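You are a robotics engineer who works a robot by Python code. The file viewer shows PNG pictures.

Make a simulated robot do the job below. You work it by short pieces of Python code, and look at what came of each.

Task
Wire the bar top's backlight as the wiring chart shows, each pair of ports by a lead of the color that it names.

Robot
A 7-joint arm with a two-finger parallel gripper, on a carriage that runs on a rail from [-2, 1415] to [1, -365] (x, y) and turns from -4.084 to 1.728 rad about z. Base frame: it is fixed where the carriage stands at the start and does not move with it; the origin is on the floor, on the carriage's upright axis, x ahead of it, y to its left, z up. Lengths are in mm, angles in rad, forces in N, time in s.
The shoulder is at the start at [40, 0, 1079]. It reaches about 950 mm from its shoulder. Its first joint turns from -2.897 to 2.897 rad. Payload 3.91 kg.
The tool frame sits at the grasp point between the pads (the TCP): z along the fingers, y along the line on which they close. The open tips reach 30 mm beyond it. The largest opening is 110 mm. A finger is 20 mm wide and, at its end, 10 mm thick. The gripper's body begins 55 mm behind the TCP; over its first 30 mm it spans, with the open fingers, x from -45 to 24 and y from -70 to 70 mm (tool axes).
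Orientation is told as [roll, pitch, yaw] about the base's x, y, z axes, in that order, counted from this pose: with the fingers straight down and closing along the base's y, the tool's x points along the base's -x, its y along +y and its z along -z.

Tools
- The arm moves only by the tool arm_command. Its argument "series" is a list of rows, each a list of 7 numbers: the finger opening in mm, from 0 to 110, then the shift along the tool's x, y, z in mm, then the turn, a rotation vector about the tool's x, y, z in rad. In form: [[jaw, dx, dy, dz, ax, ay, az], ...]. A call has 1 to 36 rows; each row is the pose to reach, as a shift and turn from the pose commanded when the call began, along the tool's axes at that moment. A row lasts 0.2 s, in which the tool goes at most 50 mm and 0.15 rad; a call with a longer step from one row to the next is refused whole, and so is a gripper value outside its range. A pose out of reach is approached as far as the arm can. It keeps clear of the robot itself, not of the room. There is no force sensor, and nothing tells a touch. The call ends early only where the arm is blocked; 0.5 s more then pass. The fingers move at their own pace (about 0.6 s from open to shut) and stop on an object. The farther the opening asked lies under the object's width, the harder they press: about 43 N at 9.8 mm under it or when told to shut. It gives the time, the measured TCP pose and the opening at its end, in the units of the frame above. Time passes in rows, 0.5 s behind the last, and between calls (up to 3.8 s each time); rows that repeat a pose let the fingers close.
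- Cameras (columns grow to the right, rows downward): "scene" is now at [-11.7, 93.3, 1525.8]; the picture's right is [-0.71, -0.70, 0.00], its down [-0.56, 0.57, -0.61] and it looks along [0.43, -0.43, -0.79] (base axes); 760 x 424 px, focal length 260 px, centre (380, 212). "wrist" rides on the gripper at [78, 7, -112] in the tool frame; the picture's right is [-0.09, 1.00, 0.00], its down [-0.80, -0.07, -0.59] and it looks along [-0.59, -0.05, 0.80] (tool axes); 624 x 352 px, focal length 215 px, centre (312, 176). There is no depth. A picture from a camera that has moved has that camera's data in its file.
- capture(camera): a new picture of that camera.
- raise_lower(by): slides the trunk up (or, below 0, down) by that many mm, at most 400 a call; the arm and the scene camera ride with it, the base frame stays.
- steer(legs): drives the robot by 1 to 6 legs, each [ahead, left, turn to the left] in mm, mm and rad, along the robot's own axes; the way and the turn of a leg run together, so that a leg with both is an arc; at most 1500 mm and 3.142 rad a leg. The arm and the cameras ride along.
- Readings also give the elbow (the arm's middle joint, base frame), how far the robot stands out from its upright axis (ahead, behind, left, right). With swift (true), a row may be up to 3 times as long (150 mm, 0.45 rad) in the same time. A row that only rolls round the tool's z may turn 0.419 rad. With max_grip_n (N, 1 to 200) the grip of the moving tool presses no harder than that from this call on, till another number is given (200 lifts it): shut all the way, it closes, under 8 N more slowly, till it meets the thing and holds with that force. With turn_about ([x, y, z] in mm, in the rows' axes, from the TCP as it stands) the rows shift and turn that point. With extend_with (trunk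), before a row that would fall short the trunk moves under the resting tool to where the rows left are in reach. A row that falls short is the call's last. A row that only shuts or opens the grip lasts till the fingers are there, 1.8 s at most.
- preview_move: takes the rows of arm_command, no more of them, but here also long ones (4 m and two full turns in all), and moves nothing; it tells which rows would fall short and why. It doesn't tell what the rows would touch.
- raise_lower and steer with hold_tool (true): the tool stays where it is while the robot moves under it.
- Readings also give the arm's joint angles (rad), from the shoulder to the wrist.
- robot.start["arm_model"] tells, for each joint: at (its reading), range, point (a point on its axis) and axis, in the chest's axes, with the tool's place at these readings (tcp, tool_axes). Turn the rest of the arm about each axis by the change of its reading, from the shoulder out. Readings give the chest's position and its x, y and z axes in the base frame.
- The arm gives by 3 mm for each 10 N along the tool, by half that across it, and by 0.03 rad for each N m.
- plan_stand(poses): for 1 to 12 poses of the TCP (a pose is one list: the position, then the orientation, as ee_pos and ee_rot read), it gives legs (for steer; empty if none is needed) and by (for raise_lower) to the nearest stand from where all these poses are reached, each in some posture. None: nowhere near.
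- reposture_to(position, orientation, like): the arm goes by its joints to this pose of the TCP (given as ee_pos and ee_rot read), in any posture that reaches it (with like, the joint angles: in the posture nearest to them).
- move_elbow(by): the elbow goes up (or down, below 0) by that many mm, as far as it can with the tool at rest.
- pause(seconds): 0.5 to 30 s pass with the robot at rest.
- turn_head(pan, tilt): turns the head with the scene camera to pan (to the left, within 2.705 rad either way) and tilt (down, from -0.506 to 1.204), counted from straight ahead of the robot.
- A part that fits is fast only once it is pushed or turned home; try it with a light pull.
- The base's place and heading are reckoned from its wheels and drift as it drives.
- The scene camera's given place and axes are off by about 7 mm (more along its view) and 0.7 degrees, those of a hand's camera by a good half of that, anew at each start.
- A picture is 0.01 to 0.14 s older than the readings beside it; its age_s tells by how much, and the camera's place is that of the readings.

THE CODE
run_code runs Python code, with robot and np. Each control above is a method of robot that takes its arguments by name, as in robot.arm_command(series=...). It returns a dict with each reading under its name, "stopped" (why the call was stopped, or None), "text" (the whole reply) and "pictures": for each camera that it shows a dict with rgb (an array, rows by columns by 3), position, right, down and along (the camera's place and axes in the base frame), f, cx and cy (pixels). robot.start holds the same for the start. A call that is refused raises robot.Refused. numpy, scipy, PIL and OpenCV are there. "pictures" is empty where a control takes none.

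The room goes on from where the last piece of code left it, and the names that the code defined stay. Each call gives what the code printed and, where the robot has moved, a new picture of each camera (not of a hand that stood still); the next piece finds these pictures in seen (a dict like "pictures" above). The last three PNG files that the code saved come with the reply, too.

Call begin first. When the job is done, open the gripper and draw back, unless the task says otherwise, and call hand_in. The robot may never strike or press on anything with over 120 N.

Request:
begin()

```text
The code runs in /workdir/runs/start0.
clock: 0.0
ee_pos: [-17.2, -421.1, 1185.3]
ee_rot: [0.0, 0.0, 0.001]
finger_gap: 110.1
joint angles: [1.098, 0.103, -0.656, 1.77, 0.066, 1.29, -1.772]
elbow: [51.5, -68.5, 1453.0]
trunk travel left (down, up): [-524.0, 66.0]
robot x, y, heading: [1.2, -3.5, -0.005]
stands out: [209.0, 209.0, 1625.0, 575.0]
chest position: [-0.4, 0.5, 1079.7]
chest axes: [[1.0, 0.0, 0.0], [0.0, 1.0, 0.0], [0.0, 0.0, 1.0]]
head pan, tilt: [-0.794, 0.918]
at 0 s; pictures: scene, wrist
```

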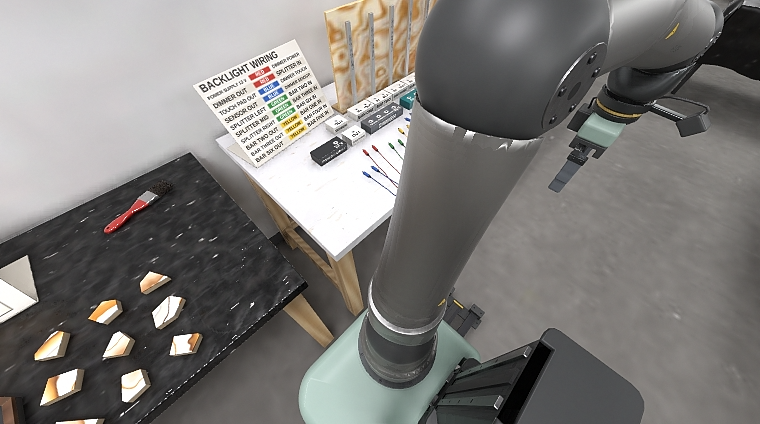

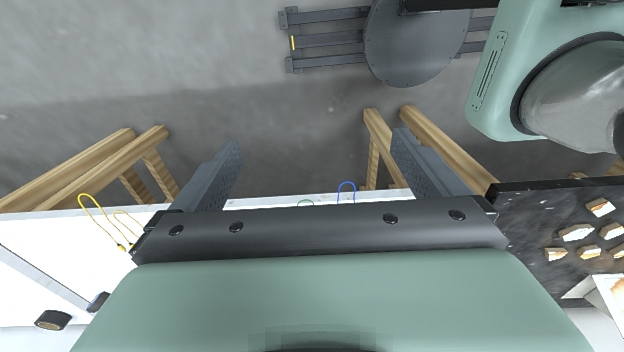

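```python
import pprint
from PIL import Image
s=robot.start
for k,v in s.items():
    if k!='pictures': print(k, ':', v)
for c,p in s['pictures'].items():
    print(c, {k:v for k,v in p.items() if k!='rgb'}, p['rgb'].shape)
im=Image.fromarray(s['pictures']['scene']['rgb']).crop((180,0,440,260)).resize((1040,1040),Image.LANCZOS); im.save('a.png')
```

```text
stopped : None
text : clock: 0.0
ee_pos: [-17.2, -421.1, 1185.3]
ee_rot: [0.0, 0.0, 0.001]
finger_gap: 110.1
joint angles: [1.098, 0.103, -0.656, 1.77, 0.066, 1.29, -1.772]
elbow: [51.5, -68.5, 1453.0]
trunk travel left (down, up): [-524.0, 66.0]
robot x, y, heading: [1.2, -3.5, -0.005]
stands out: [209.0, 209.0, 1625.0, 575.0]
chest position: [-0.4, 0.5, 1079.7]
chest axes: [[1.0, 0.0, 0.0], [0.0, 1.0, 0.0], [0.0, 0.0, 1.0]]
head pan, tilt: [-0.794, 0.918]
clock : 0.0
ee_pos : [-17.2, -421.1, 1185.3]
ee_rot : [0.0, 0.0, 0.001]
finger_gap : 110.1
joint angles : [1.098, 0.103, -0.656, 1.77, 0.066, 1.29, -1.772]
elbow : [51.5, -68.5, 1453.0]
trunk travel left (down, up) : [-524.0, 66.0]
robot x, y, heading : [1.2, -3.5, -0.005]
stands out : [209.0, 209.0, 1625.0, 575.0]
chest position : [-0.4, 0.5, 1079.7]
chest axes : [[1.0, 0.0, 0.0], [0.0, 1.0, 0.0], [0.0, 0.0, 1.0]]
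head pan, tilt : [-0.794, 0.918]
arm_model : {'at': [1.09851, 0.1035, -0.65659, 1.76976, 0.06562, 1.29015, -1.77081], 'range': [[-2.86234, 2.86234], [-1.46608, 2.05949], [-2.56563, 2.56563], [0.03491, 2.56563], [-2.86234, 2.86234], [-2.00713, 2.00713], [-3.00197, 3.00197]], 'point': [[40.0, 0.0, -160.0], [40.0, 0.0, 0.0], [45.4, -10.5, 113.4], [50.9, -72.0, 374.9], [29.2, -191.2, 379.2], [-17.5, -421.8, 311.4], [-17.5, -421.8, 241.4]], 'axis': [[0.0, 0.0, -1.0], [0.8906, 0.4549, 0.0], [0.047, -0.092, 0.9946], [0.9816, -0.1804, -0.0631], [-0.1909, -0.9418, -0.2769], [0.9801, -0.1987, 0.0], [0.0, -0.0001, -1.0]], 'slides': [False, False, False, False, False, False, False], 'tcp': [-17.5, -421.8, 106.4], 'tool_axes': [[-1.0, -0.0001, 0.0], [-0.0001, 1.0, -0.0001], [0.0, -0.0001, -1.0]]}
scene {'position': array([ -11.7,   93.3, 1525.8]), 'right': array([-0.7132, -0.7009,  0.    ]), 'down': array([-0.5567,  0.5665, -0.6076]), 'along': array([ 0.4259, -0.4333, -0.7943]), 'f': 259.9, 'cx': 380.0, 'cy': 212.0, 'age_s': 0.113} (424, 760, 3)
wrist {'position': array([ -95.4, -413.8, 1296.9]), 'right': array([ 8.88e-02,  9.96e-01, -2.00e-04]), 'down': array([ 0.8012, -0.0713,  0.5942]), 'along': array([ 0.5918, -0.0529, -0.8043]), 'f': 214.9, 'cx': 312.0, 'cy': 176.0, 'age_s': 0.112} (352, 624, 3)
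at 0 s; pictures: a.png
```

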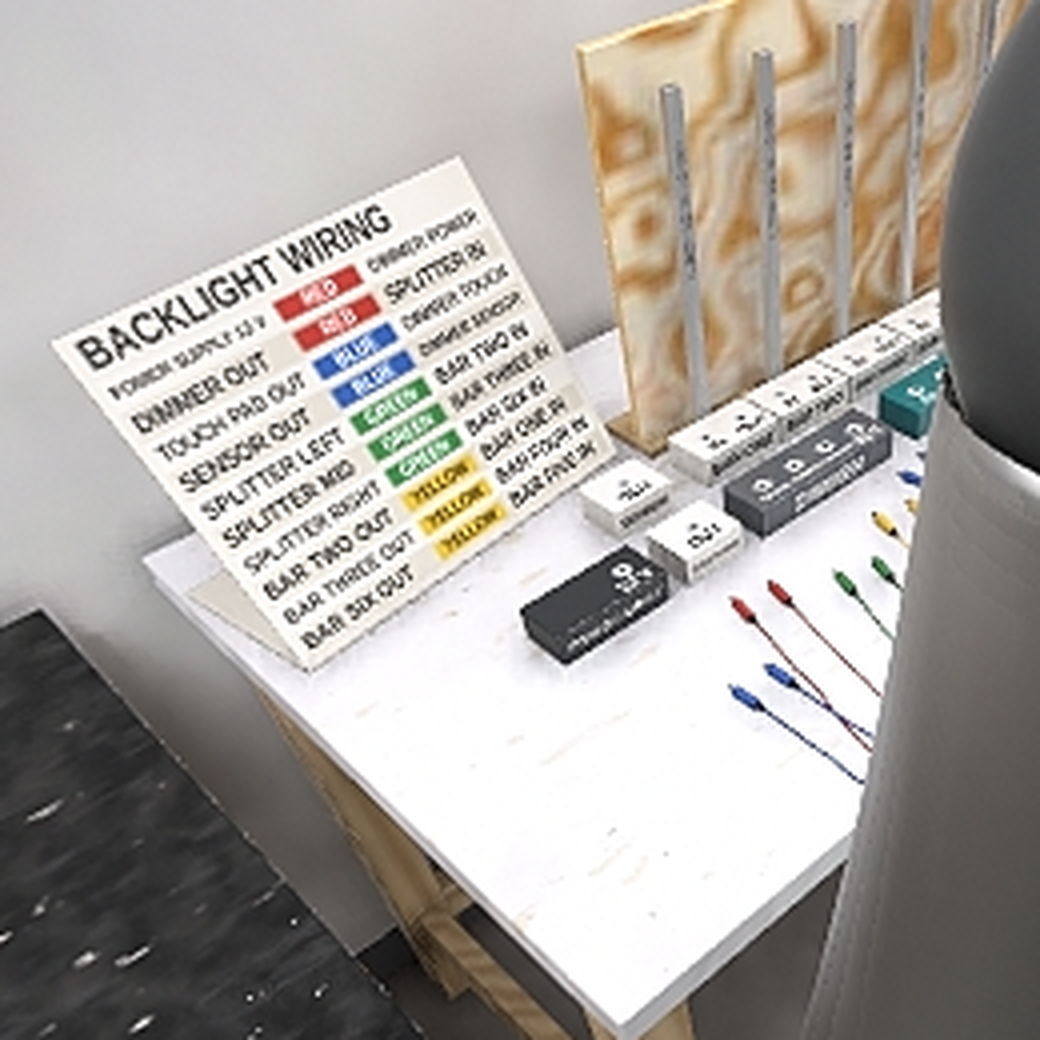

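```python
from scipy.spatial.transform import Rotation as Rot
import cv2, json, pickle
R0=np.diag([-1.,1.,-1.])
def rpy2R(rpy): return Rot.from_euler('xyz',rpy).as_matrix()@R0
def R2rpy(R): return Rot.from_matrix(R@R0.T).as_euler('xyz')
last={}
def show(r):
    global last
    last=r
    print('t',r['clock'],'pos',r['ee_pos'],'rot',r['ee_rot'],'gap',r['finger_gap'],'stopped',r['stopped'])
    return r
def ray(p,u,v):
    d=p['along']+p['right']*(u-p['cx'])/p['f']+p['down']*(v-p['cy'])/p['f']
    return np.array(p['position'],float),d/np.linalg.norm(d)
def hit(p,u,v,z):
    o,d=ray(p,u,v); return o+d*(z-o[2])/d[2]
def proj(p,X):
    X=np.asarray(X,float)-p['position']
    return np.stack([p['cx']+p['f']*(X@p['right'])/(X@p['along']),p['cy']+p['f']*(X@p['down'])/(X@p['along'])],-1)
def tri(rays):
    A=np.zeros((3,3));b=np.zeros(3)
    for o,d in rays:
        M=np.eye(3)-np.outer(d,d);A+=M;b+=M@o
    X=np.linalg.solve(A,b)
    return X,[np.linalg.norm(np.cross(X-o,d)) for o,d in rays]
def crop(p,box,s,name='a.png',rot=0):
    im=Image.fromarray(p['rgb']).crop(box); im=im.resize((int(im.width*s),int(im.height*s)),Image.LANCZOS)
    if rot: im=im.rotate(rot,expand=True)
    im.save(name)
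r=show(robot.steer(legs=[[0,-355,0]]))
print(r['text'])
r=show(robot.turn_head(pan=-0.3,tilt=0.8))
```

```text
t 2.4 pos [-19.2, -774.3, 1185.6] rot [0.0, -0.001, -0.002] gap 110.1 stopped None
clock: 2.4
ee_pos: [-19.2, -774.3, 1185.6]
ee_rot: [0.0, -0.001, -0.002]
finger_gap: 110.1
joint angles: [1.098, 0.103, -0.656, 1.77, 0.066, 1.29, -1.772]
elbow: [50.1, -425.8, 1454.3]
trunk travel left (down, up): [-524.0, 66.0]
robot x, y, heading: [0.2, -356.0, -0.006]
stands out: [209.0, 209.0, 1979.0, 492.0]
chest position: [0.1, -352.2, 1078.5]
chest axes: [[1.0, -0.0042, 0.0], [0.0042, 1.0, -0.0001], [0.0, 0.0001, 1.0]]
head pan, tilt: [-0.794, 0.918]
t 3.7 pos [-19.2, -776.6, 1184.2] rot [0.0, -0.001, -0.002] gap 110.1 stopped None
at 4 s; pictures: scene, wrist
```

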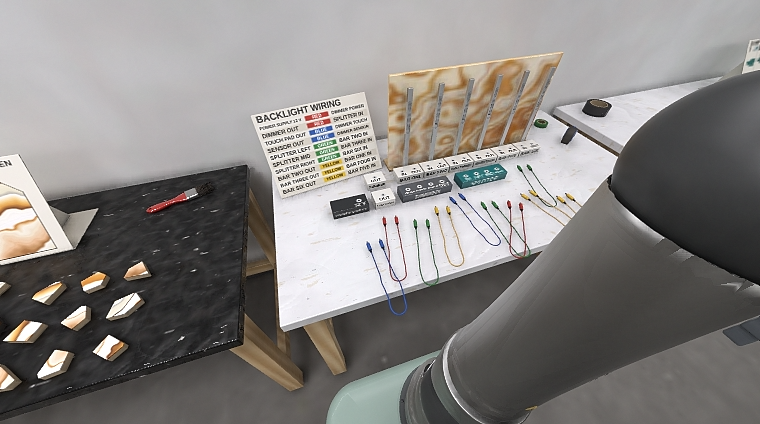

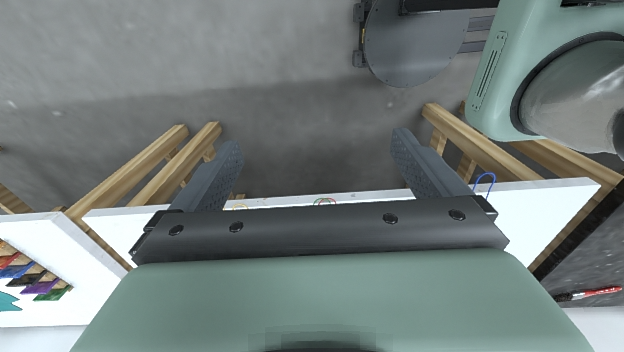

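```python
p1=seen['scene']; p0=robot.start['pictures']['scene']
print({k:v for k,v in p1.items() if k!='rgb'})
crop(p1,(245,85,385,205),7,'a.png')
crop(p1,(320,130,600,330),5,'b.png')
print(tri([ray(p0,336,259),ray(p1,283,328)]))
print(tri([ray(p0,193,85),ray(p1,251,116)]))
print(tri([ray(p0,325,12),ray(p1,388,75)]))
print(tri([ray(p0,364,173),ray(p1,369,246)]))
print(tri([ray(p0,257,167),ray(p1,281,197)]))
```

```text
{'position': array([  15.7, -229.9, 1535.6]), 'right': array([-0.3009, -0.9537,  0.    ]), 'down': array([-0.6841,  0.2158, -0.6967]), 'along': array([ 0.6644, -0.2096, -0.7174]), 'f': 259.9, 'cx': 380.0, 'cy': 212.0, 'age_s': 0.088}
(array([329.16993473, -67.07493175, 842.96094079]), [np.float64(3.6606585283033612), np.float64(3.660658528303209)])
(array([ 945.93618536,  -69.34396891, 1133.39388693]), [np.float64(0.832504643680783), np.float64(0.8325046436807846)])
(array([ 837.77071917, -515.55950555, 1250.94718099]), [np.float64(1.198002060506207), np.float64(1.1980020605064905)])
(array([ 496.81051421, -344.80965853,  876.71718713]), [np.float64(1.820791196653419), np.float64(1.8207911966535537)])
(array([799.94938893, -94.32104488, 880.99024445]), [np.float64(4.441136759743701), np.float64(4.441136759743665)])
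at 4 s; pictures: a.png, b.png
```

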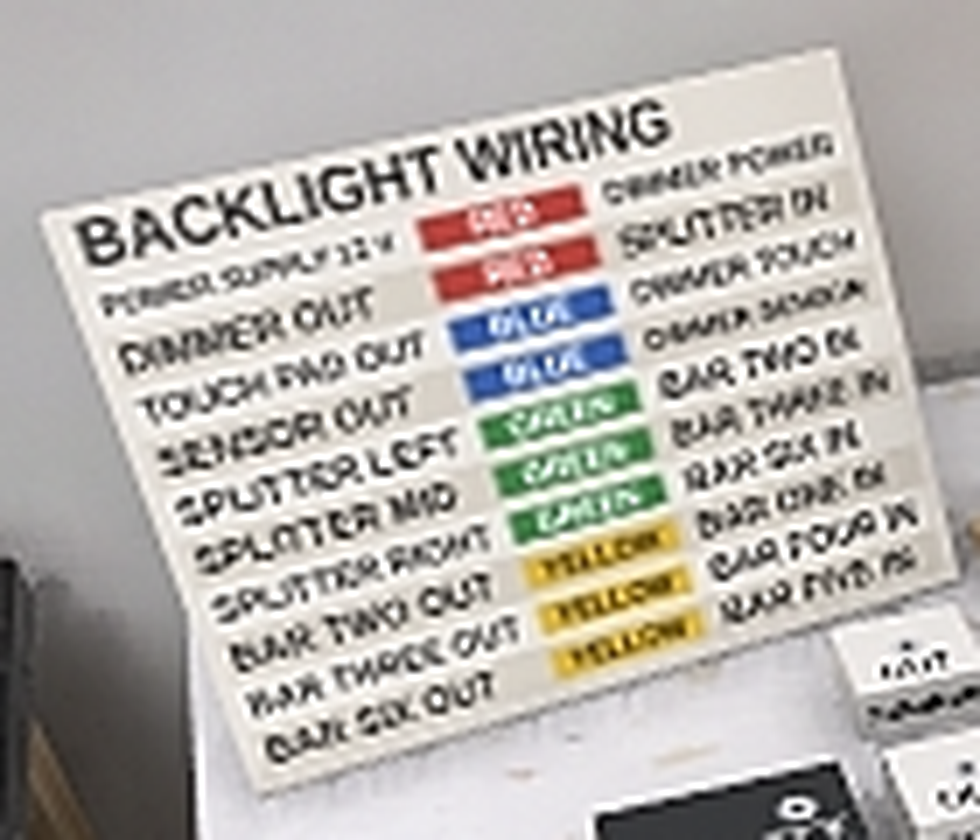

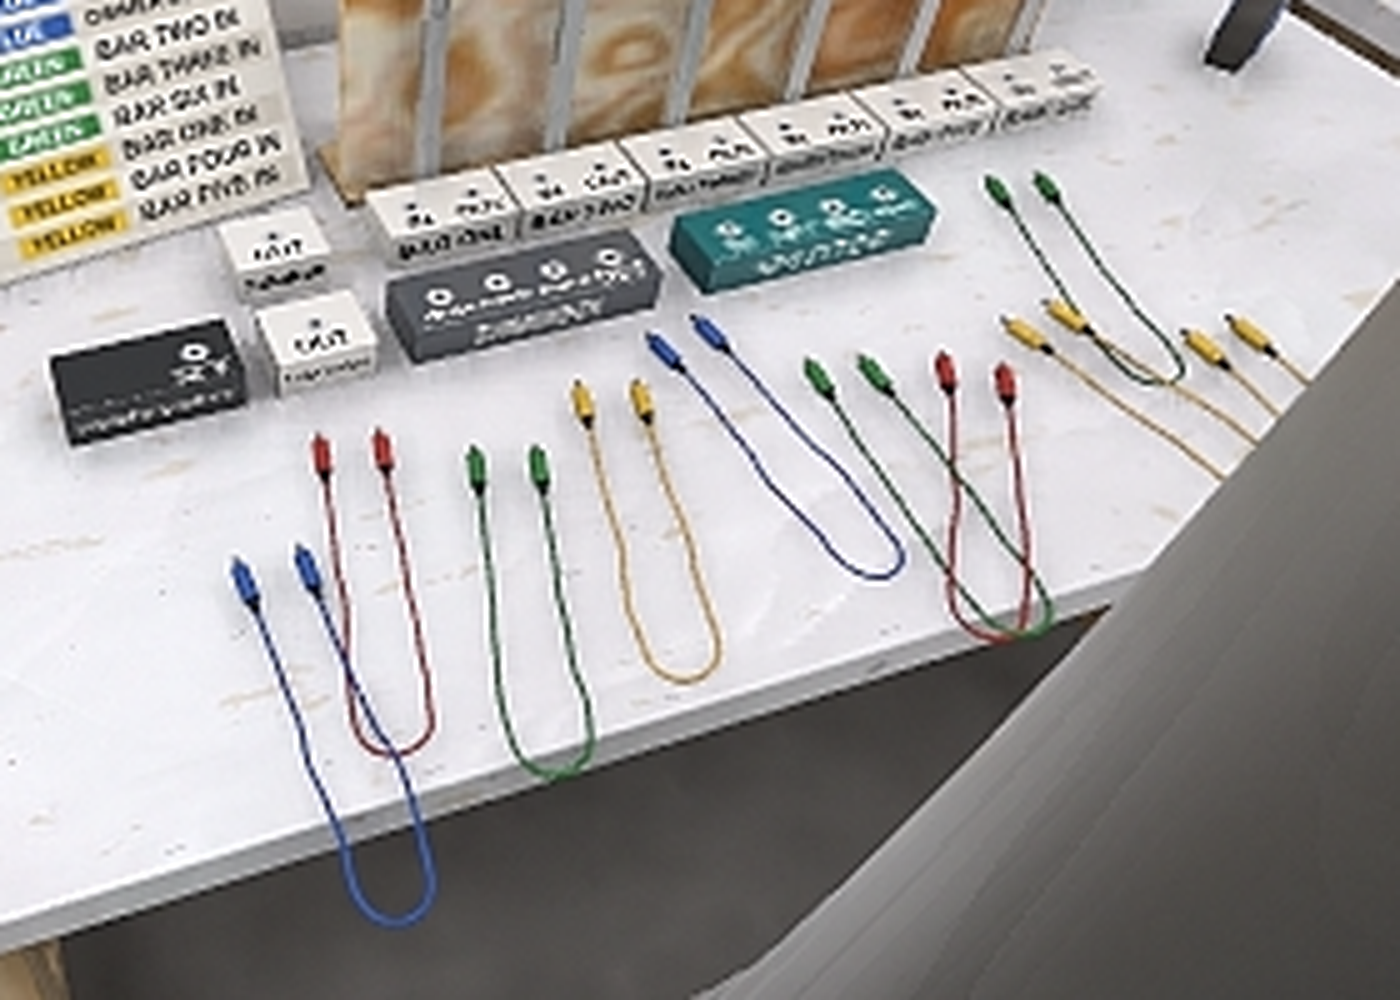

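```python
def sc(u,v): return (320+u/5,130+v/5)
for n,(u,v),z in [('psu',(195,352),895),('touch',(315,324),895),('sensor',(273,236),895),('dim1',(440,296),895),('dim4',(610,258),895),('spl1',(727,229),895),('spl4',(884,193),895),('b1in',(412,206),895),('b1out',(474,195),895),('b6in',(1010,77),895),('b6out',(1058,68),895),('slabfoot',(345,200),870),
   ('blueL',(243,580),866),('redL',(322,455),866),('greenR',(1047,187),866),('yelR',(1248,330),866)]:
    print(n,hit(p1,*sc(u,v),z).round(0))
am=robot.start['arm_model']
Q0=np.array(am['at']);PT=np.array(am['point']);AX=np.array(am['axis']);AX/=np.linalg.norm(AX,axis=1)[:,None];RG=np.array(am['range'])
TCP0=np.array(am['tcp']);RT0=np.array(am['tool_axes']).T
def fk(q,full=False):
    R=np.eye(3);t=np.zeros(3);P=[];A=[]
    for i in range(7):
        P.append(R@PT[i]+t);A.append(R@AX[i])
        Ri=Rot.from_rotvec(AX[i]*(q[i]-Q0[i])).as_matrix()
        t=t+R@(PT[i]-Ri@PT[i]);R=R@Ri
    if full: return R@TCP0+t,R@RT0,np.array(P),np.array(A)
    return R@TCP0+t,R@RT0
p,R,P,A=fk(np.zeros(7),True);print(p.round(1),R.round(2),P.round(1),A.round(2),sep='\n')
```

```text
psu [ 687. -363.  895.]
touch [ 690. -454.  895.]
sensor [ 798. -454.  895.]
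dim1 [ 691. -553.  895.]
dim4 [ 693. -696.  895.]
spl1 [ 698. -801.  895.]
spl4 [ 701. -948.  895.]
b1in [ 802. -573.  895.]
b1out [ 800. -627.  895.]
b6in [  818. -1164.   895.]
b6out [  818. -1217.   895.]
slabfoot [ 857. -535.  870.]
blueL [ 503. -345.  866.]
redL [ 590. -427.  866.]
greenR [  698. -1120.   866.]
yelR [  499. -1142.   866.]
[ 40.1   0.  945.1]
[[ 1.  0.  0.]
 [-0.  1.  0.]
 [-0. -0.  1.]]
[[  40.     0.  -160. ]
 [  40.     0.     0. ]
 [  40.     0.   114. ]
 [  77.8    0.   380. ]
 [  40.1   -0.   495.2]
 [  40.1    0.   740.1]
 [  40.1    0.   810.1]]
[[ 0.  0. -1.]
 [ 0.  1.  0.]
 [-0.  0.  1.]
 [ 0.  1. -0.]
 [ 0.  0.  1.]
 [-0.  1.  0.]
 [ 0.  0.  1.]]
at 4 s; pictures: none, as the robot has not moved
```

```python
def cur():
    return np.array(last['ee_pos'],float),rpy2R(last['ee_rot'])
def mkrows(p0,Ra,wps,jaw,step=40,astep=0.12):
    rows=[];pp,Rp=p0,Ra
    for wp in wps:
        p,R=np.array(wp[0],float),wp[1]
        j=wp[2] if len(wp)>2 else jaw
        rv=Rot.from_matrix(Rp.T@R).as_rotvec()
        n=max(1,int(np.ceil(max(np.linalg.norm(p-pp)/step,np.linalg.norm(rv)/astep))))
        for i in range(1,n+1):
            s=i/n
            pi=pp+(p-pp)*s;Ri=Rp@Rot.from_rotvec(rv*s).as_matrix()
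            rows.append((j,pi,Ri))
        pp,Rp=p,R
    return rows
def torel(rows,p0,Ra):
    return [[float(j)]+[float(x) for x in Ra.T@(p-p0)]+[float(x) for x in Rot.from_matrix(Ra.T@R).as_rotvec()] for j,p,R in rows]
JAW=110
def go(*wps,jaw=None,step=40,astep=0.12,hold=0,**kw):
    global JAW
    if jaw is not None: JAW=jaw
    p0,Ra=cur()
    rows=mkrows(p0,Ra,wps,JAW,step,astep)
    rows+= [rows[-1]]*hold
    JAW=rows[-1][0]
    while rows:
        part=rows[:36]
        # keep the total turn of one call under 3 rad
        k=len(part)
        for i,(j,p,R) in enumerate(part):
            if np.linalg.norm(Rot.from_matrix(Ra.T@R).as_rotvec())>2.9: k=i;break
        part=part[:k];rows=rows[k:]
        r=show(robot.arm_command(series=torel(part,p0,Ra),**kw))
        if r['stopped']: print(r['text']);break
        p0,Ra=part[-1][1],part[-1][2]
    return r
def Rz(a): return Rot.from_euler('z',a,degrees=True).as_matrix()
def Ry(a): return Rot.from_euler('y',a,degrees=True).as_matrix()
def Rx(a): return Rot.from_euler('x',a,degrees=True).as_matrix()
def ori(az,tilt,flip=False):
    # fingers point down, leaned by tilt toward azimuth az; camera beneath (flip: on top)
    R=Rz(az)@Ry(-tilt)@R0
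    return R@Rz(180) if flip else R
print(ori(0,30).round(2))
views=[]
def snap(cam='wrist'):
    global last
    r=robot.capture(camera=cam); p=dict(r['pictures'][cam])
    if 'ee_pos' in r: last=r
    p['ee_pos']=np.array(last['ee_pos']);p['ee_rot']=np.array(last['ee_rot']);p['gap']=last['finger_gap'];p['cam']=cam;p['q']=last.get('joint angles')
    views.append(p);return p
r=go(([380,-760,1180],ori(0,10)))
print(r['text'])
p=snap(); print(robot.capture(camera='wrist')['text'])
crop(p,(0,0,624,352),2.4,'a.png',180)
```

```text
[[-0.87  0.    0.5 ]
 [ 0.    1.    0.  ]
 [-0.5   0.   -0.87]]
t 6.2 pos [379.8, -758.2, 1179.7] rot [0.003, -0.169, -0.006] gap 110.1 stopped None
clock: 6.2
ee_pos: [379.8, -758.2, 1179.7]
ee_rot: [0.003, -0.169, -0.006]
finger_gap: 110.1
joint angles: [0.663, 0.314, -0.332, 1.51, 0.257, 1.251, -1.045]
elbow: [149.8, -456.2, 1429.1]
joints allow a turn about the tool's z of: [4.712, -2.094]
trunk travel left (down, up): [-524.0, 66.0]
robot x, y, heading: [-0.6, -354.2, -0.006]
stands out: [416.0, 209.0, 1980.0, 473.0]
chest position: [1.5, -354.8, 1078.3]
chest axes: [[1.0, -0.0042, 0.0002], [0.0042, 1.0, 0.0], [-0.0002, 0.0, 1.0]]
head pan, tilt: [-0.302, 0.799]
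taken
at 6 s; pictures: scene, wrist, a.png
```

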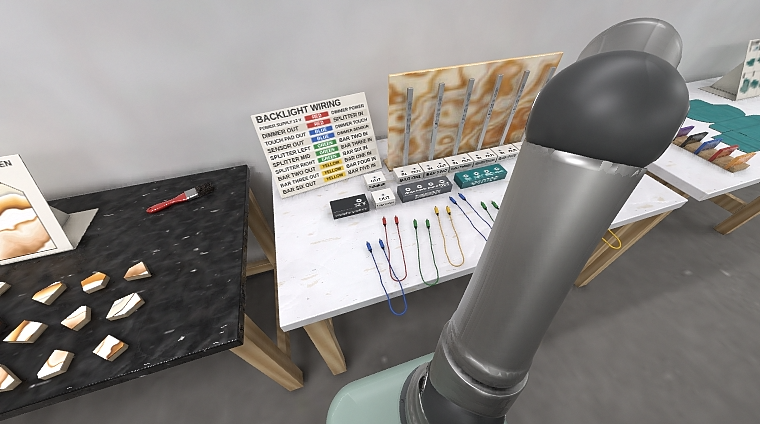

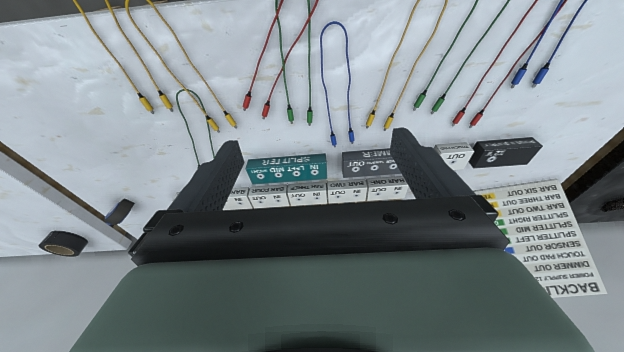

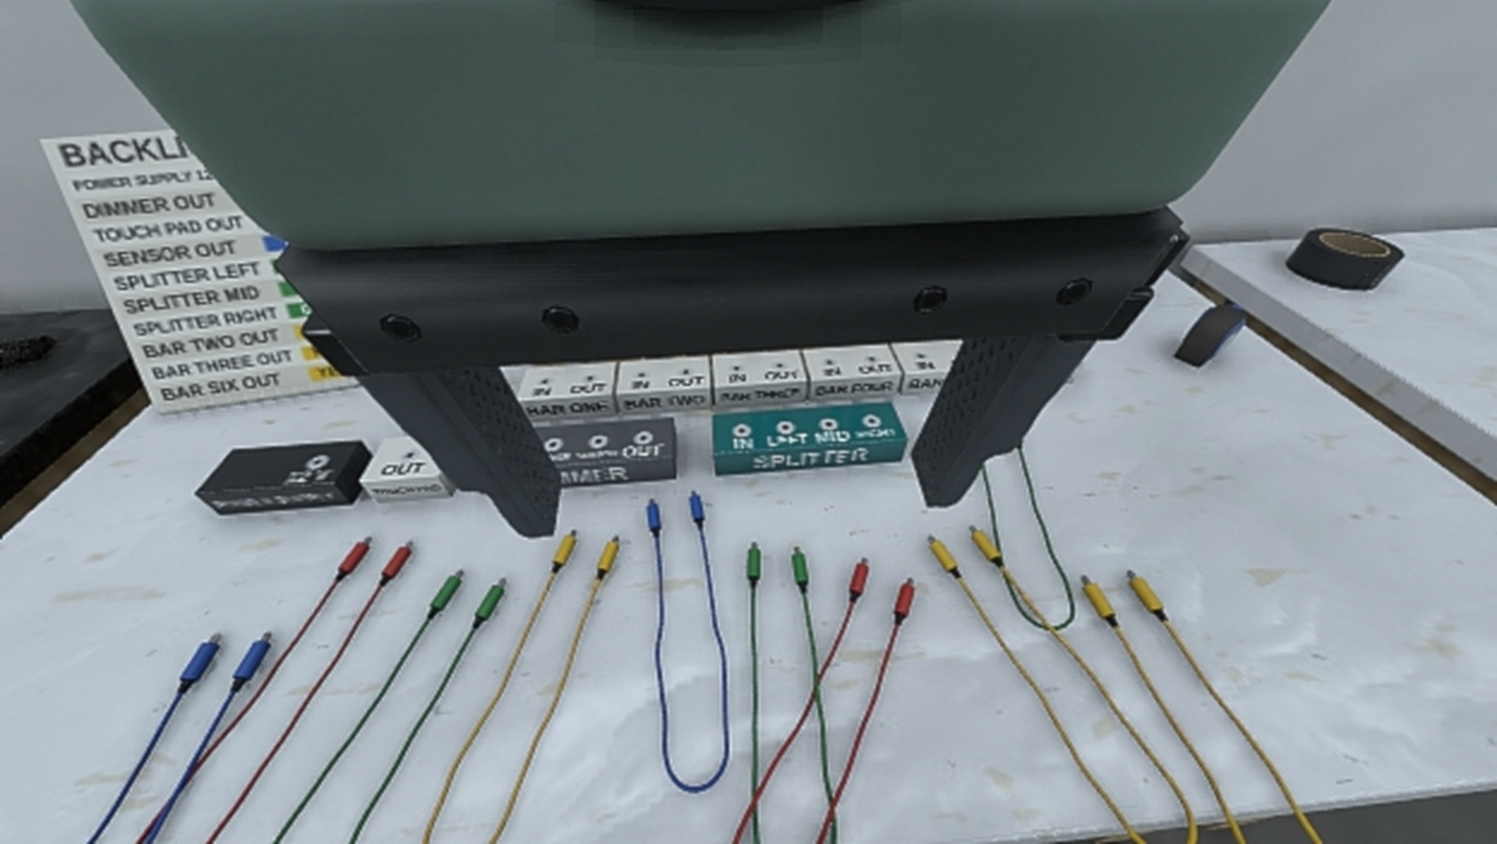

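```python
pw=views[0]
def wr(u,v,s=2.4): return (624-u/s,352-v/s)
for n,a,b in [('psu',(195,352),(317,462)),('touch',(315,324),(409,453)),('dim4',(610,258),(643,438)),('spl1',(727,229),(742,430)),('spl4',(884,193),(871,421)),('b1in',(412,206),(545,381)),('blueL',(243,580),(200,662)),('yelR',(1248,330),(1147,595)),('blue2',(710,334),(698,507))]:
    X,e=tri([ray(p1,*sc(*a)),ray(pw,*wr(*b))]);print(n,X.round(0),np.round(e,1))
print(robot.plan_stand(poses=[[790,-1100,950,0,-0.52,-0.7]]))
```

```text
psu [ 658. -358.  915.] [5.4 5.4]
touch [ 659. -445.  917.] [5.3 5.3]
dim4 [ 653. -672.  922.] [8. 8.]
spl1 [ 654. -770.  924.] [9.4 9.4]
spl4 [ 642. -895.  936.] [10.7 10.7]
b1in [ 760. -557.  919.] [8.1 8.1]
blueL [ 482. -342.  886.] [5.2 5.2]
yelR [  426. -1013.   962.] [4.2 4.2]
blue2 [ 582. -722.  896.] [7.2 7.2]
{'stopped': None, 'text': 'legs: None\nby: None', 'legs': None, 'by': None, 'pictures': {}}
at 6 s; pictures: scene, wrist
```

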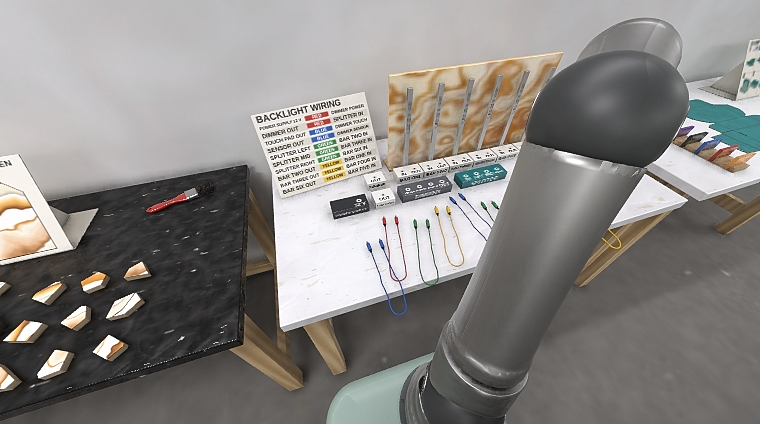

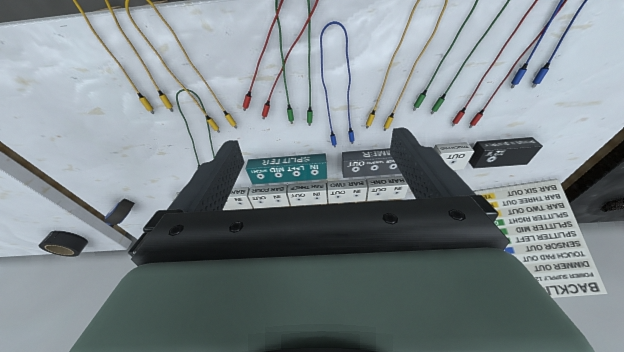

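```python
def save(p,name,s=2.4,rot=180): crop(p,(0,0,p['rgb'].shape[1],p['rgb'].shape[0]),s,name,rot)
for i,(pos,az,t) in enumerate([([520,-920,1090],-25,10),([620,-720,1080],0,0),([620,-480,1080],0,0)]):
    r=go((pos,ori(az,t)),hold=2); print(r['joint angles'])
    p=snap(); save(p,'v%d.png'%i)
```

```text
t 8.3 pos [521.6, -923.3, 1089.7] rot [-0.002, -0.18, -0.433] gap 110.1 stopped None
[0.85, 1.182, -0.354, 0.209, 0.417, 1.602, -0.485]
t 10.2 pos [619.8, -717.8, 1083.7] rot [-0.001, 0.003, 0.005] gap 110.1 stopped None
[0.436, 0.923, -0.323, 0.752, 0.255, 1.496, -0.663]
t 12.1 pos [619.4, -479.5, 1079.0] rot [0.006, -0.003, -0.005] gap 110.1 stopped None
[0.002, 0.609, -0.328, 1.34, 0.204, 1.223, -0.344]
at 12 s; pictures: scene, wrist, v0.png, v1.png, v2.png
```

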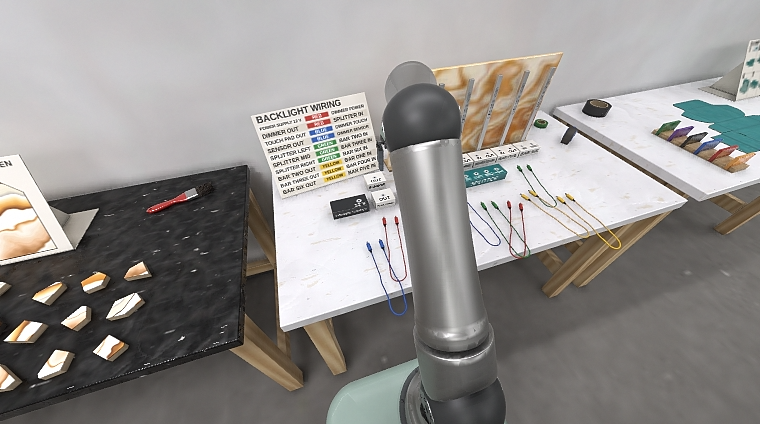

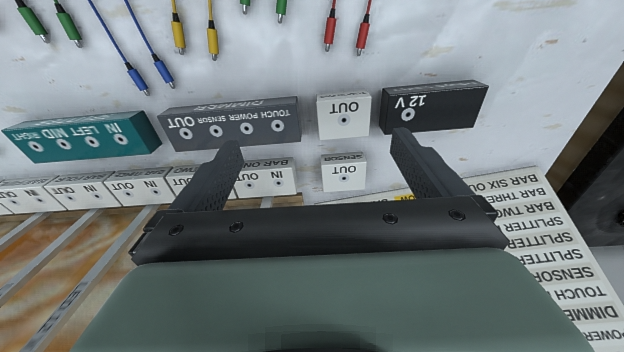

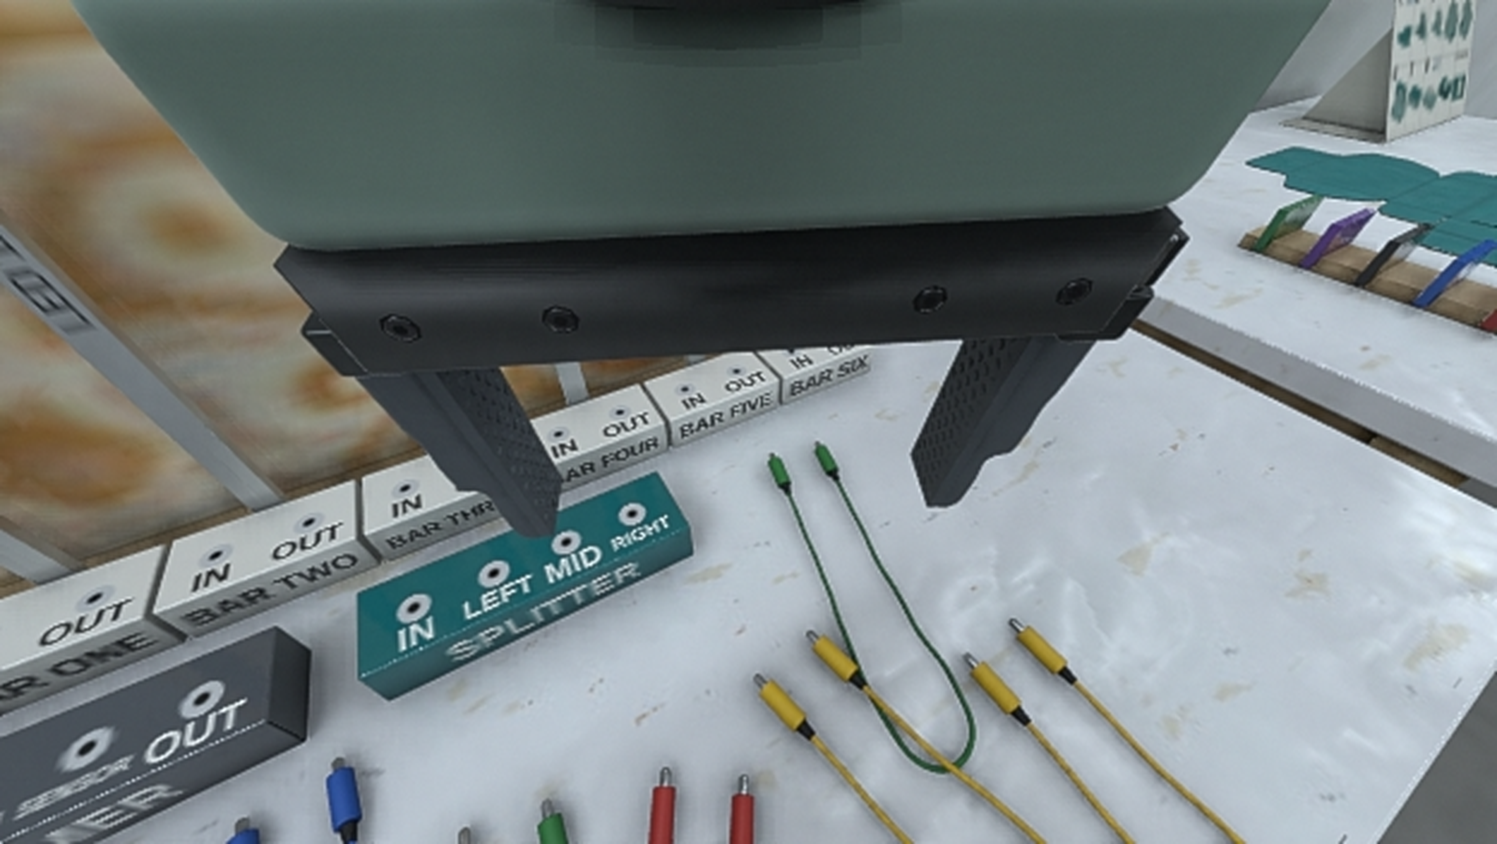

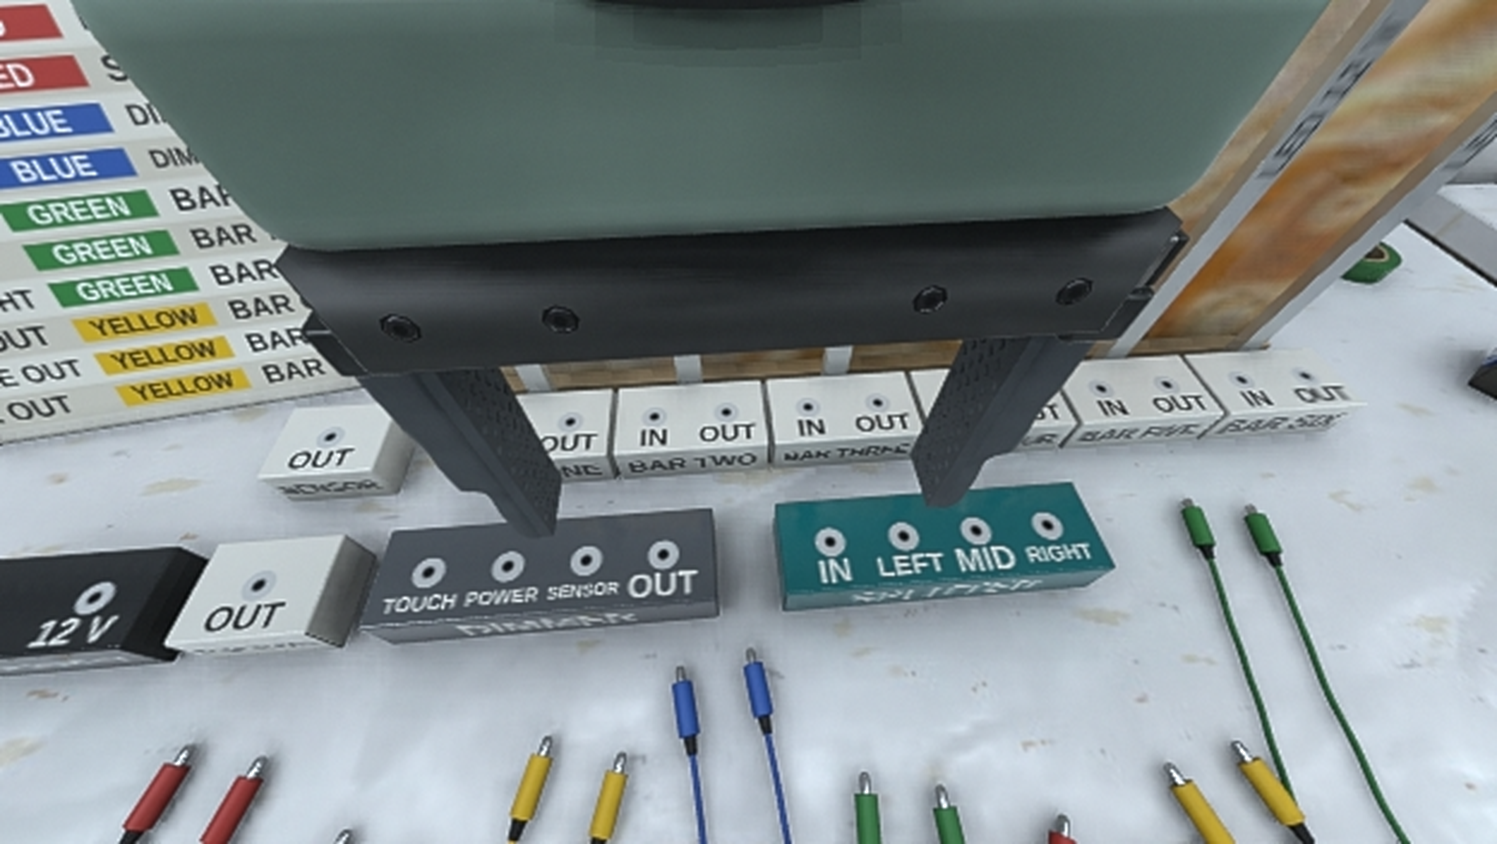

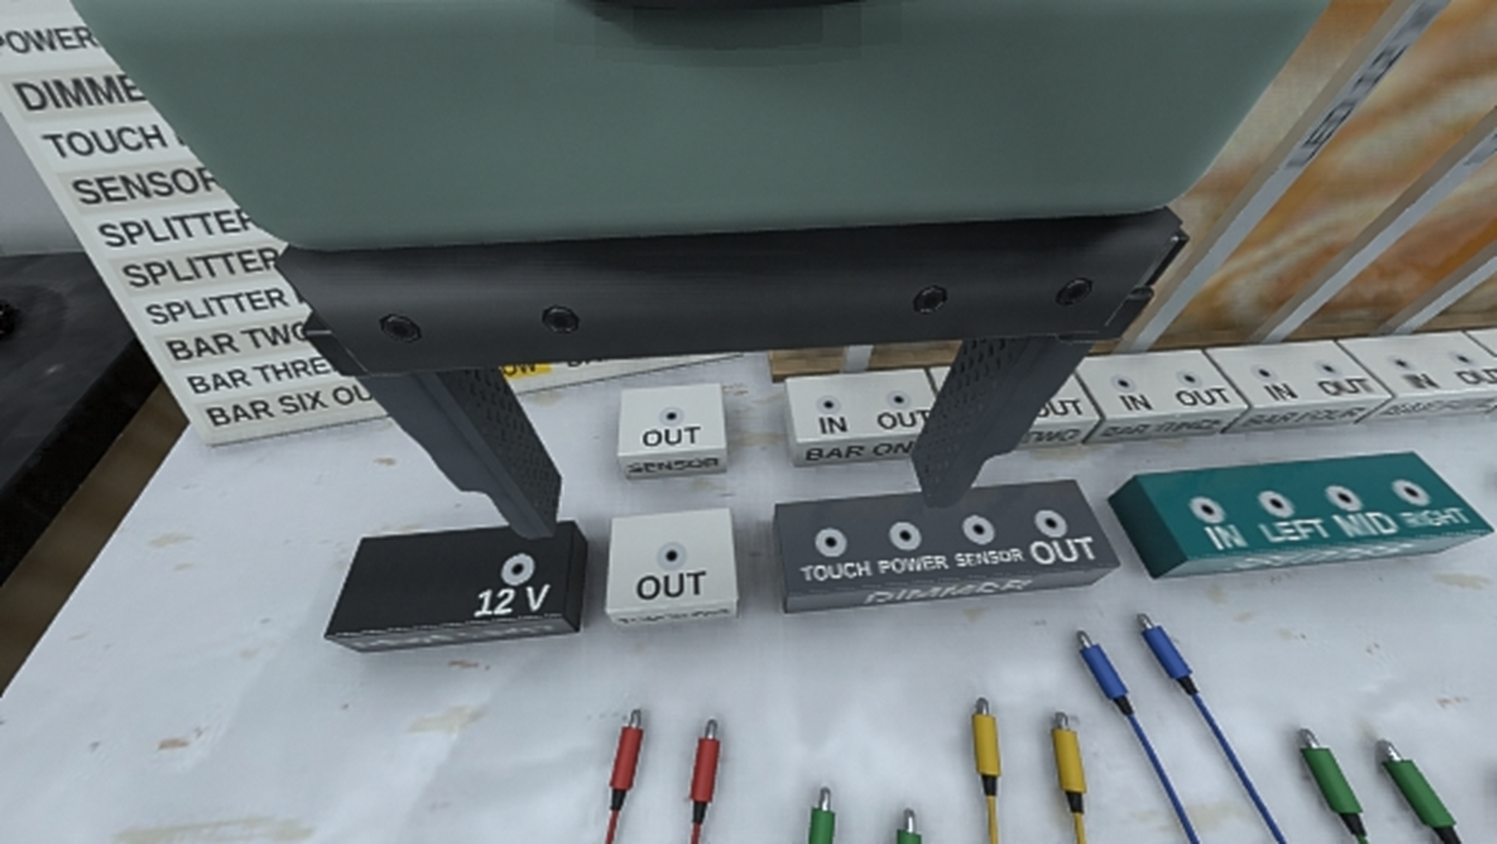

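```python
from scipy.optimize import least_squares
from scipy import ndimage as ndi
def refine(p,u,v,rad=2.5):
    # u,v in continuous coordinates (pixel centre at +0.5)
    g=p['rgb'].astype(float).mean(2)
    S=8;x0,y0=int(u)-8,int(v)-8
    if x0<0 or y0<0 or x0+17>624: return None
    pa=cv2.resize(g[y0:y0+17,x0:x0+17],None,fx=S,fy=S,interpolation=cv2.INTER_CUBIC)
    yy,xx=np.mgrid[:17*S,:17*S];xx=(xx+.5)/S+x0;yy=(yy+.5)/S+y0
    m=np.hypot(xx-u,yy-v)<1.5
    k=np.argmin(np.where(m,pa,999));u,v=xx.flat[k],yy.flat[k]
    for it in range(3):
        m=np.hypot(xx-u,yy-v)<rad
        lo=pa[m].min();hi=np.percentile(pa[m],90);w=np.clip((lo+hi)/2-pa,0,None)*m
        u,v=(w*xx).sum()/w.sum(),(w*yy).sum()/w.sum()
    return u,v
raw={0:dict(psu=(317,462),tp=(409,453),dP=(554,443),dS=(598,441),dO=(643,438),sI=(742,430),sL=(786,427),sM=(829,424),sR=(871,421),b1i=(545,381)),
1:dict(dS=(89,748),dO=(202,699),sI=(414,608),sL=(493,573),sM=(566,542),sR=(632,513),b1o=(94,597),b2i=(215,555),b2o=(308,522),b3i=(404,488),b4i=(558,434),b4o=(620,412),b5i=(685,389),b5o=(736,371)),
2:dict(psu=(94,598),tp=(259,584),sen=(330,436),dT=(428,571),dP=(507,566),dS=(586,560),dO=(663,554),sI=(829,541),sL=(903,535),sM=(975,530),sR=(1046,525),b1o=(571,421),b2i=(654,416),b2o=(726,411),b3i=(808,406),b3o=(877,402),b5i=(1101,388),b5o=(1166,384),b6i=(1242,379),b6o=(1305,375)),
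3:dict(psu=(517,569),tp=(671,555),sen=(671,415),dT=(830,541),dP=(905,535),dS=(978,529),dO=(1051,522),sI=(1207,509),sL=(1276,503),sM=(1344,497),sR=(1411,492),b1i=(828,404),b1o=(898,399),b3i=(1123,383),b3o=(1189,378),b4i=(1265,372),b4o=(1328,368),b5i=(1402,363),b5o=(1463,358))}
obs=[]
for vi,d in raw.items():
    for n,(u,v) in d.items():
        uv=wr(u,v);q=refine(views[vi],*uv,rad=2.5 if vi else 1.8)
        obs.append((vi,n,np.array(q if q else uv)))
p=views[2];Rt=rpy2R(p['ee_rot'])
CAMP=Rt.T@(p['position']-p['ee_pos']);CAMR=Rt.T@np.array([p['right'],p['down'],p['along']]).T
U,_,Vt=np.linalg.svd(CAMR);CAMR=U@Vt
print(CAMP,CAMR,p['f'])
for p in views:
    Rt=rpy2R(p['ee_rot']);print(Rt.T@(p['position']-p['ee_pos']),Rot.from_matrix(CAMR.T@Rt.T@np.array([p['right'],p['down'],p['along']]).T).as_rotvec().round(4))
cal=np.zeros(10) # dpos(3), drot(3), df, k1, dcx, dcy
def campose(p,c,dp=None):
    Rt=rpy2R(p['ee_rot']);t=p['ee_pos']
    if dp is not None: t=t+dp[:3];Rt=Rot.from_rotvec(dp[3:]).as_matrix()@Rt
    return t+Rt@(CAMP+c[:3]),Rt@CAMR@Rot.from_rotvec(c[3:6]).as_matrix()
def pj(p,X,c=None,dp=None):
    c=cal if c is None else c
    o,R=campose(p,c,dp);Y=(np.asarray(X,float)-o)@R
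    xy=Y[...,:2]/Y[...,2:];r2=(xy**2).sum(-1,keepdims=True)
    return xy*(1+c[7]*r2)*(214.9+c[6])+np.array([312+c[8],176+c[9]])
def wray(p,u,v,c=None,dp=None):
    c=cal if c is None else c
    o,R=campose(p,c,dp);xd=(np.array([u,v])-np.array([312+c[8],176+c[9]]))/(214.9+c[6]);xy=xd.copy()
    for i in range(20): xy=xd/(1+c[7]*(xy@xy))
    d=R@np.array([xy[0],xy[1],1]);return o,d/np.linalg.norm(d)
def whit(p,u,v,z):
    o,d=wray(p,u,v);return o+d*(z-o[2])/d[2]
def BA(obs,sig=(3,3,3,.007,.007,.007,2,.05,1,1),ps=(0.4,0.0015)):
    names=sorted({n for _,n,_ in obs});vs=sorted({v for v,_,_ in obs})
    X0=np.array([np.mean([whit(views[v],*uv,915) for v,m,uv in obs if m==n],0) for n in names])
    def res(x):
        c=x[:10];D=x[10:10+6*len(vs)].reshape(-1,6);X=x[10+6*len(vs):].reshape(-1,3)
        out=[]
        for k,v in enumerate(vs):
            ii=[names.index(n) for vv,n,_ in obs if vv==v];uv=np.array([u for vv,n,u in obs if vv==v])
            out.append(((pj(views[v],X[ii],c,D[k])-uv)/0.25).ravel())
        out.append(c/np.array(sig));out.append((D/np.array([ps[0]]*3+[ps[1]]*3)).ravel());out.append((X[:,2]-X[:,2].mean())/1.0)
        return np.concatenate(out)
    x0=np.r_[cal,np.zeros(6*len(vs)),X0.ravel()]
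    s=least_squares(res,x0,x_scale='jac',loss='soft_l1',f_scale=2)
    x=s.x;rr=res(x)[:2*len(obs)]*0.25
    print('rms px',rr.std(),'max',abs(rr).max());print('cal',x[:10].round(4))
    C=np.linalg.inv(s.jac.T@s.jac);print('sd',np.sqrt(np.diag(C))[:10].round(4))
    print(x[10:10+6*len(vs)].reshape(-1,6).round(4))
    return x[:10],dict(zip(names,x[10+6*len(vs):].reshape(-1,3)))
np.set_printoptions(suppress=True,linewidth=150)
c,ports=BA(obs)
for n,X in ports.items(): print(n,X.round(1))
```

```text
[  78.59816872    7.57963858 -111.77234431] [[-0.08965256 -0.80016223 -0.59304539]
 [ 0.99597199 -0.07291536 -0.05218373]
 [-0.00148667 -0.595335    0.80347621]] 214.9
[  78.45968696    7.85981713 -112.37486728] [ 0.0008  0.0002 -0.0024]
[  78.9349205     6.1717435  -111.95279321] [-0.0014 -0.0003 -0.0018]
[  78.59816872    7.57963858 -111.77234431] [-0. -0.  0.]
[  78.19426575    6.17653524 -111.50003236] [-0.0004 -0.0013 -0.0026]
rms px 0.04428639619607489 max 0.18144221969782848
cal [ 0.0877 -0.173  -0.9563  0.0012  0.0028 -0.0088  0.7948 -0.0016  0.4125 -0.3847]
sd [2.2478 2.1729 2.8462 0.0039 0.0017 0.002  0.7838 0.0011 0.6136 0.8457]
[[-0.0935 -0.1043 -0.0777  0.      0.0007 -0.0003]
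 [ 0.0166  0.1245  0.3665  0.0004 -0.0012  0.0006]
 [-0.1264 -0.0369 -0.4865 -0.0001  0.0009 -0.0011]
 [ 0.2078  0.0173  0.1631 -0.0009 -0.0006  0.0014]]
b1i [ 769.8 -549.9  897.5]
b1o [ 769.8 -601.7  897.7]
b2i [ 770.1 -661.8  897.6]
b2o [ 770.5 -713.7  897.4]
b3i [ 771.  -773.7  897.2]
b3o [ 771.  -825.5  897.4]
b4i [ 771.3 -885.5  897.3]
b4o [ 771.4 -937.4  897.4]
b5i [ 771.6 -997.2  897.5]
b5o [  771.6 -1048.9   897.5]
b6i [  772.1 -1109.2   897.5]
b6o [  772.3 -1161.2   897.5]
dO [ 665.4 -670.2  897.4]
dP [ 665.  -578.3  897.5]
dS [ 665.3 -624.3  897.3]
dT [ 664.7 -532.3  897.5]
psu [ 663.6 -346.7  898.1]
sI [ 665.8 -772.   897.4]
sL [ 665.9 -817.9  897.5]
sM [ 666.  -863.8  897.6]
sR [ 666.2 -909.6  897.7]
sen [ 769.3 -436.1  897.5]
tp [ 664.1 -436.5  897.8]
at 12 s; pictures: none, as the robot has not moved
```

```python
cal=c.copy()
for n in ['b3o','b4i','b5i','b6i','b6o','sR']:
    X=ports[n];az=np.degrees(np.arctan2(X[1]+365,X[0]))
    for t in [30,45,60,75,90]:
        R=ori(az,t);tcp=X+[0,0,22]-R[:,2]*26
        r=robot.plan_stand(poses=[list(map(float,tcp))+list(map(float,R2rpy(R)))])
        print(n,t,r['legs'],r['by'])
ims=[]
for pan in [1.0,2.2,-2.2,-1.2]:
    r=robot.turn_head(pan=pan,tilt=0.6);last=r
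    p=r['pictures'].get('scene') or robot.capture(camera='scene')['pictures']['scene'];ims.append(p['rgb'])
Image.fromarray(np.vstack([np.hstack(ims[:2]),np.hstack(ims[2:])])).save('a.png')
```

```text
b3o 30 None None
b3o 45 [[0.4, -16.1, 0.0]] 0.0
b3o 60 [[0.4, -16.1, 0.0]] 0.0
b3o 75 [[0.4, -16.1, 0.0]] -100.0
solution.py:74: UserWarning: Gimbal lock detected. Setting third angle to zero since it is not possible to uniquely determine all angles.
b3o 90 [[0.4, -16.1, 0.0]] -100.0
b4i 30 None None
b4i 45 None None
b4i 60 [[0.4, -16.1, 0.0]] 0.0
b4i 75 [[0.4, -16.1, 0.0]] -100.0
b4i 90 [[0.4, -16.1, 0.0]] -100.0
b5i 30 None None
b5i 45 None None
b5i 60 None None
b5i 75 None None
b5i 90 None None
b6i 30 None None
b6i 45 None None
b6i 60 None None
b6i 75 None None
b6i 90 None None
b6o 30 None None
b6o 45 None None
b6o 60 None None
b6o 75 None None
b6o 90 None None
sR 30 [[0.4, -16.1, 0.0], [0.0, 0.0, -0.262]] 0.0
sR 45 [[0.4, -16.1, 0.0]] 0.0
sR 60 [[0.4, -16.1, 0.0]] 0.0
sR 75 [[0.4, -16.1, 0.0]] -100.0
sR 90 [[0.4, -16.1, 0.0]] -100.0
at 21 s; pictures: scene, wrist, a.png
```

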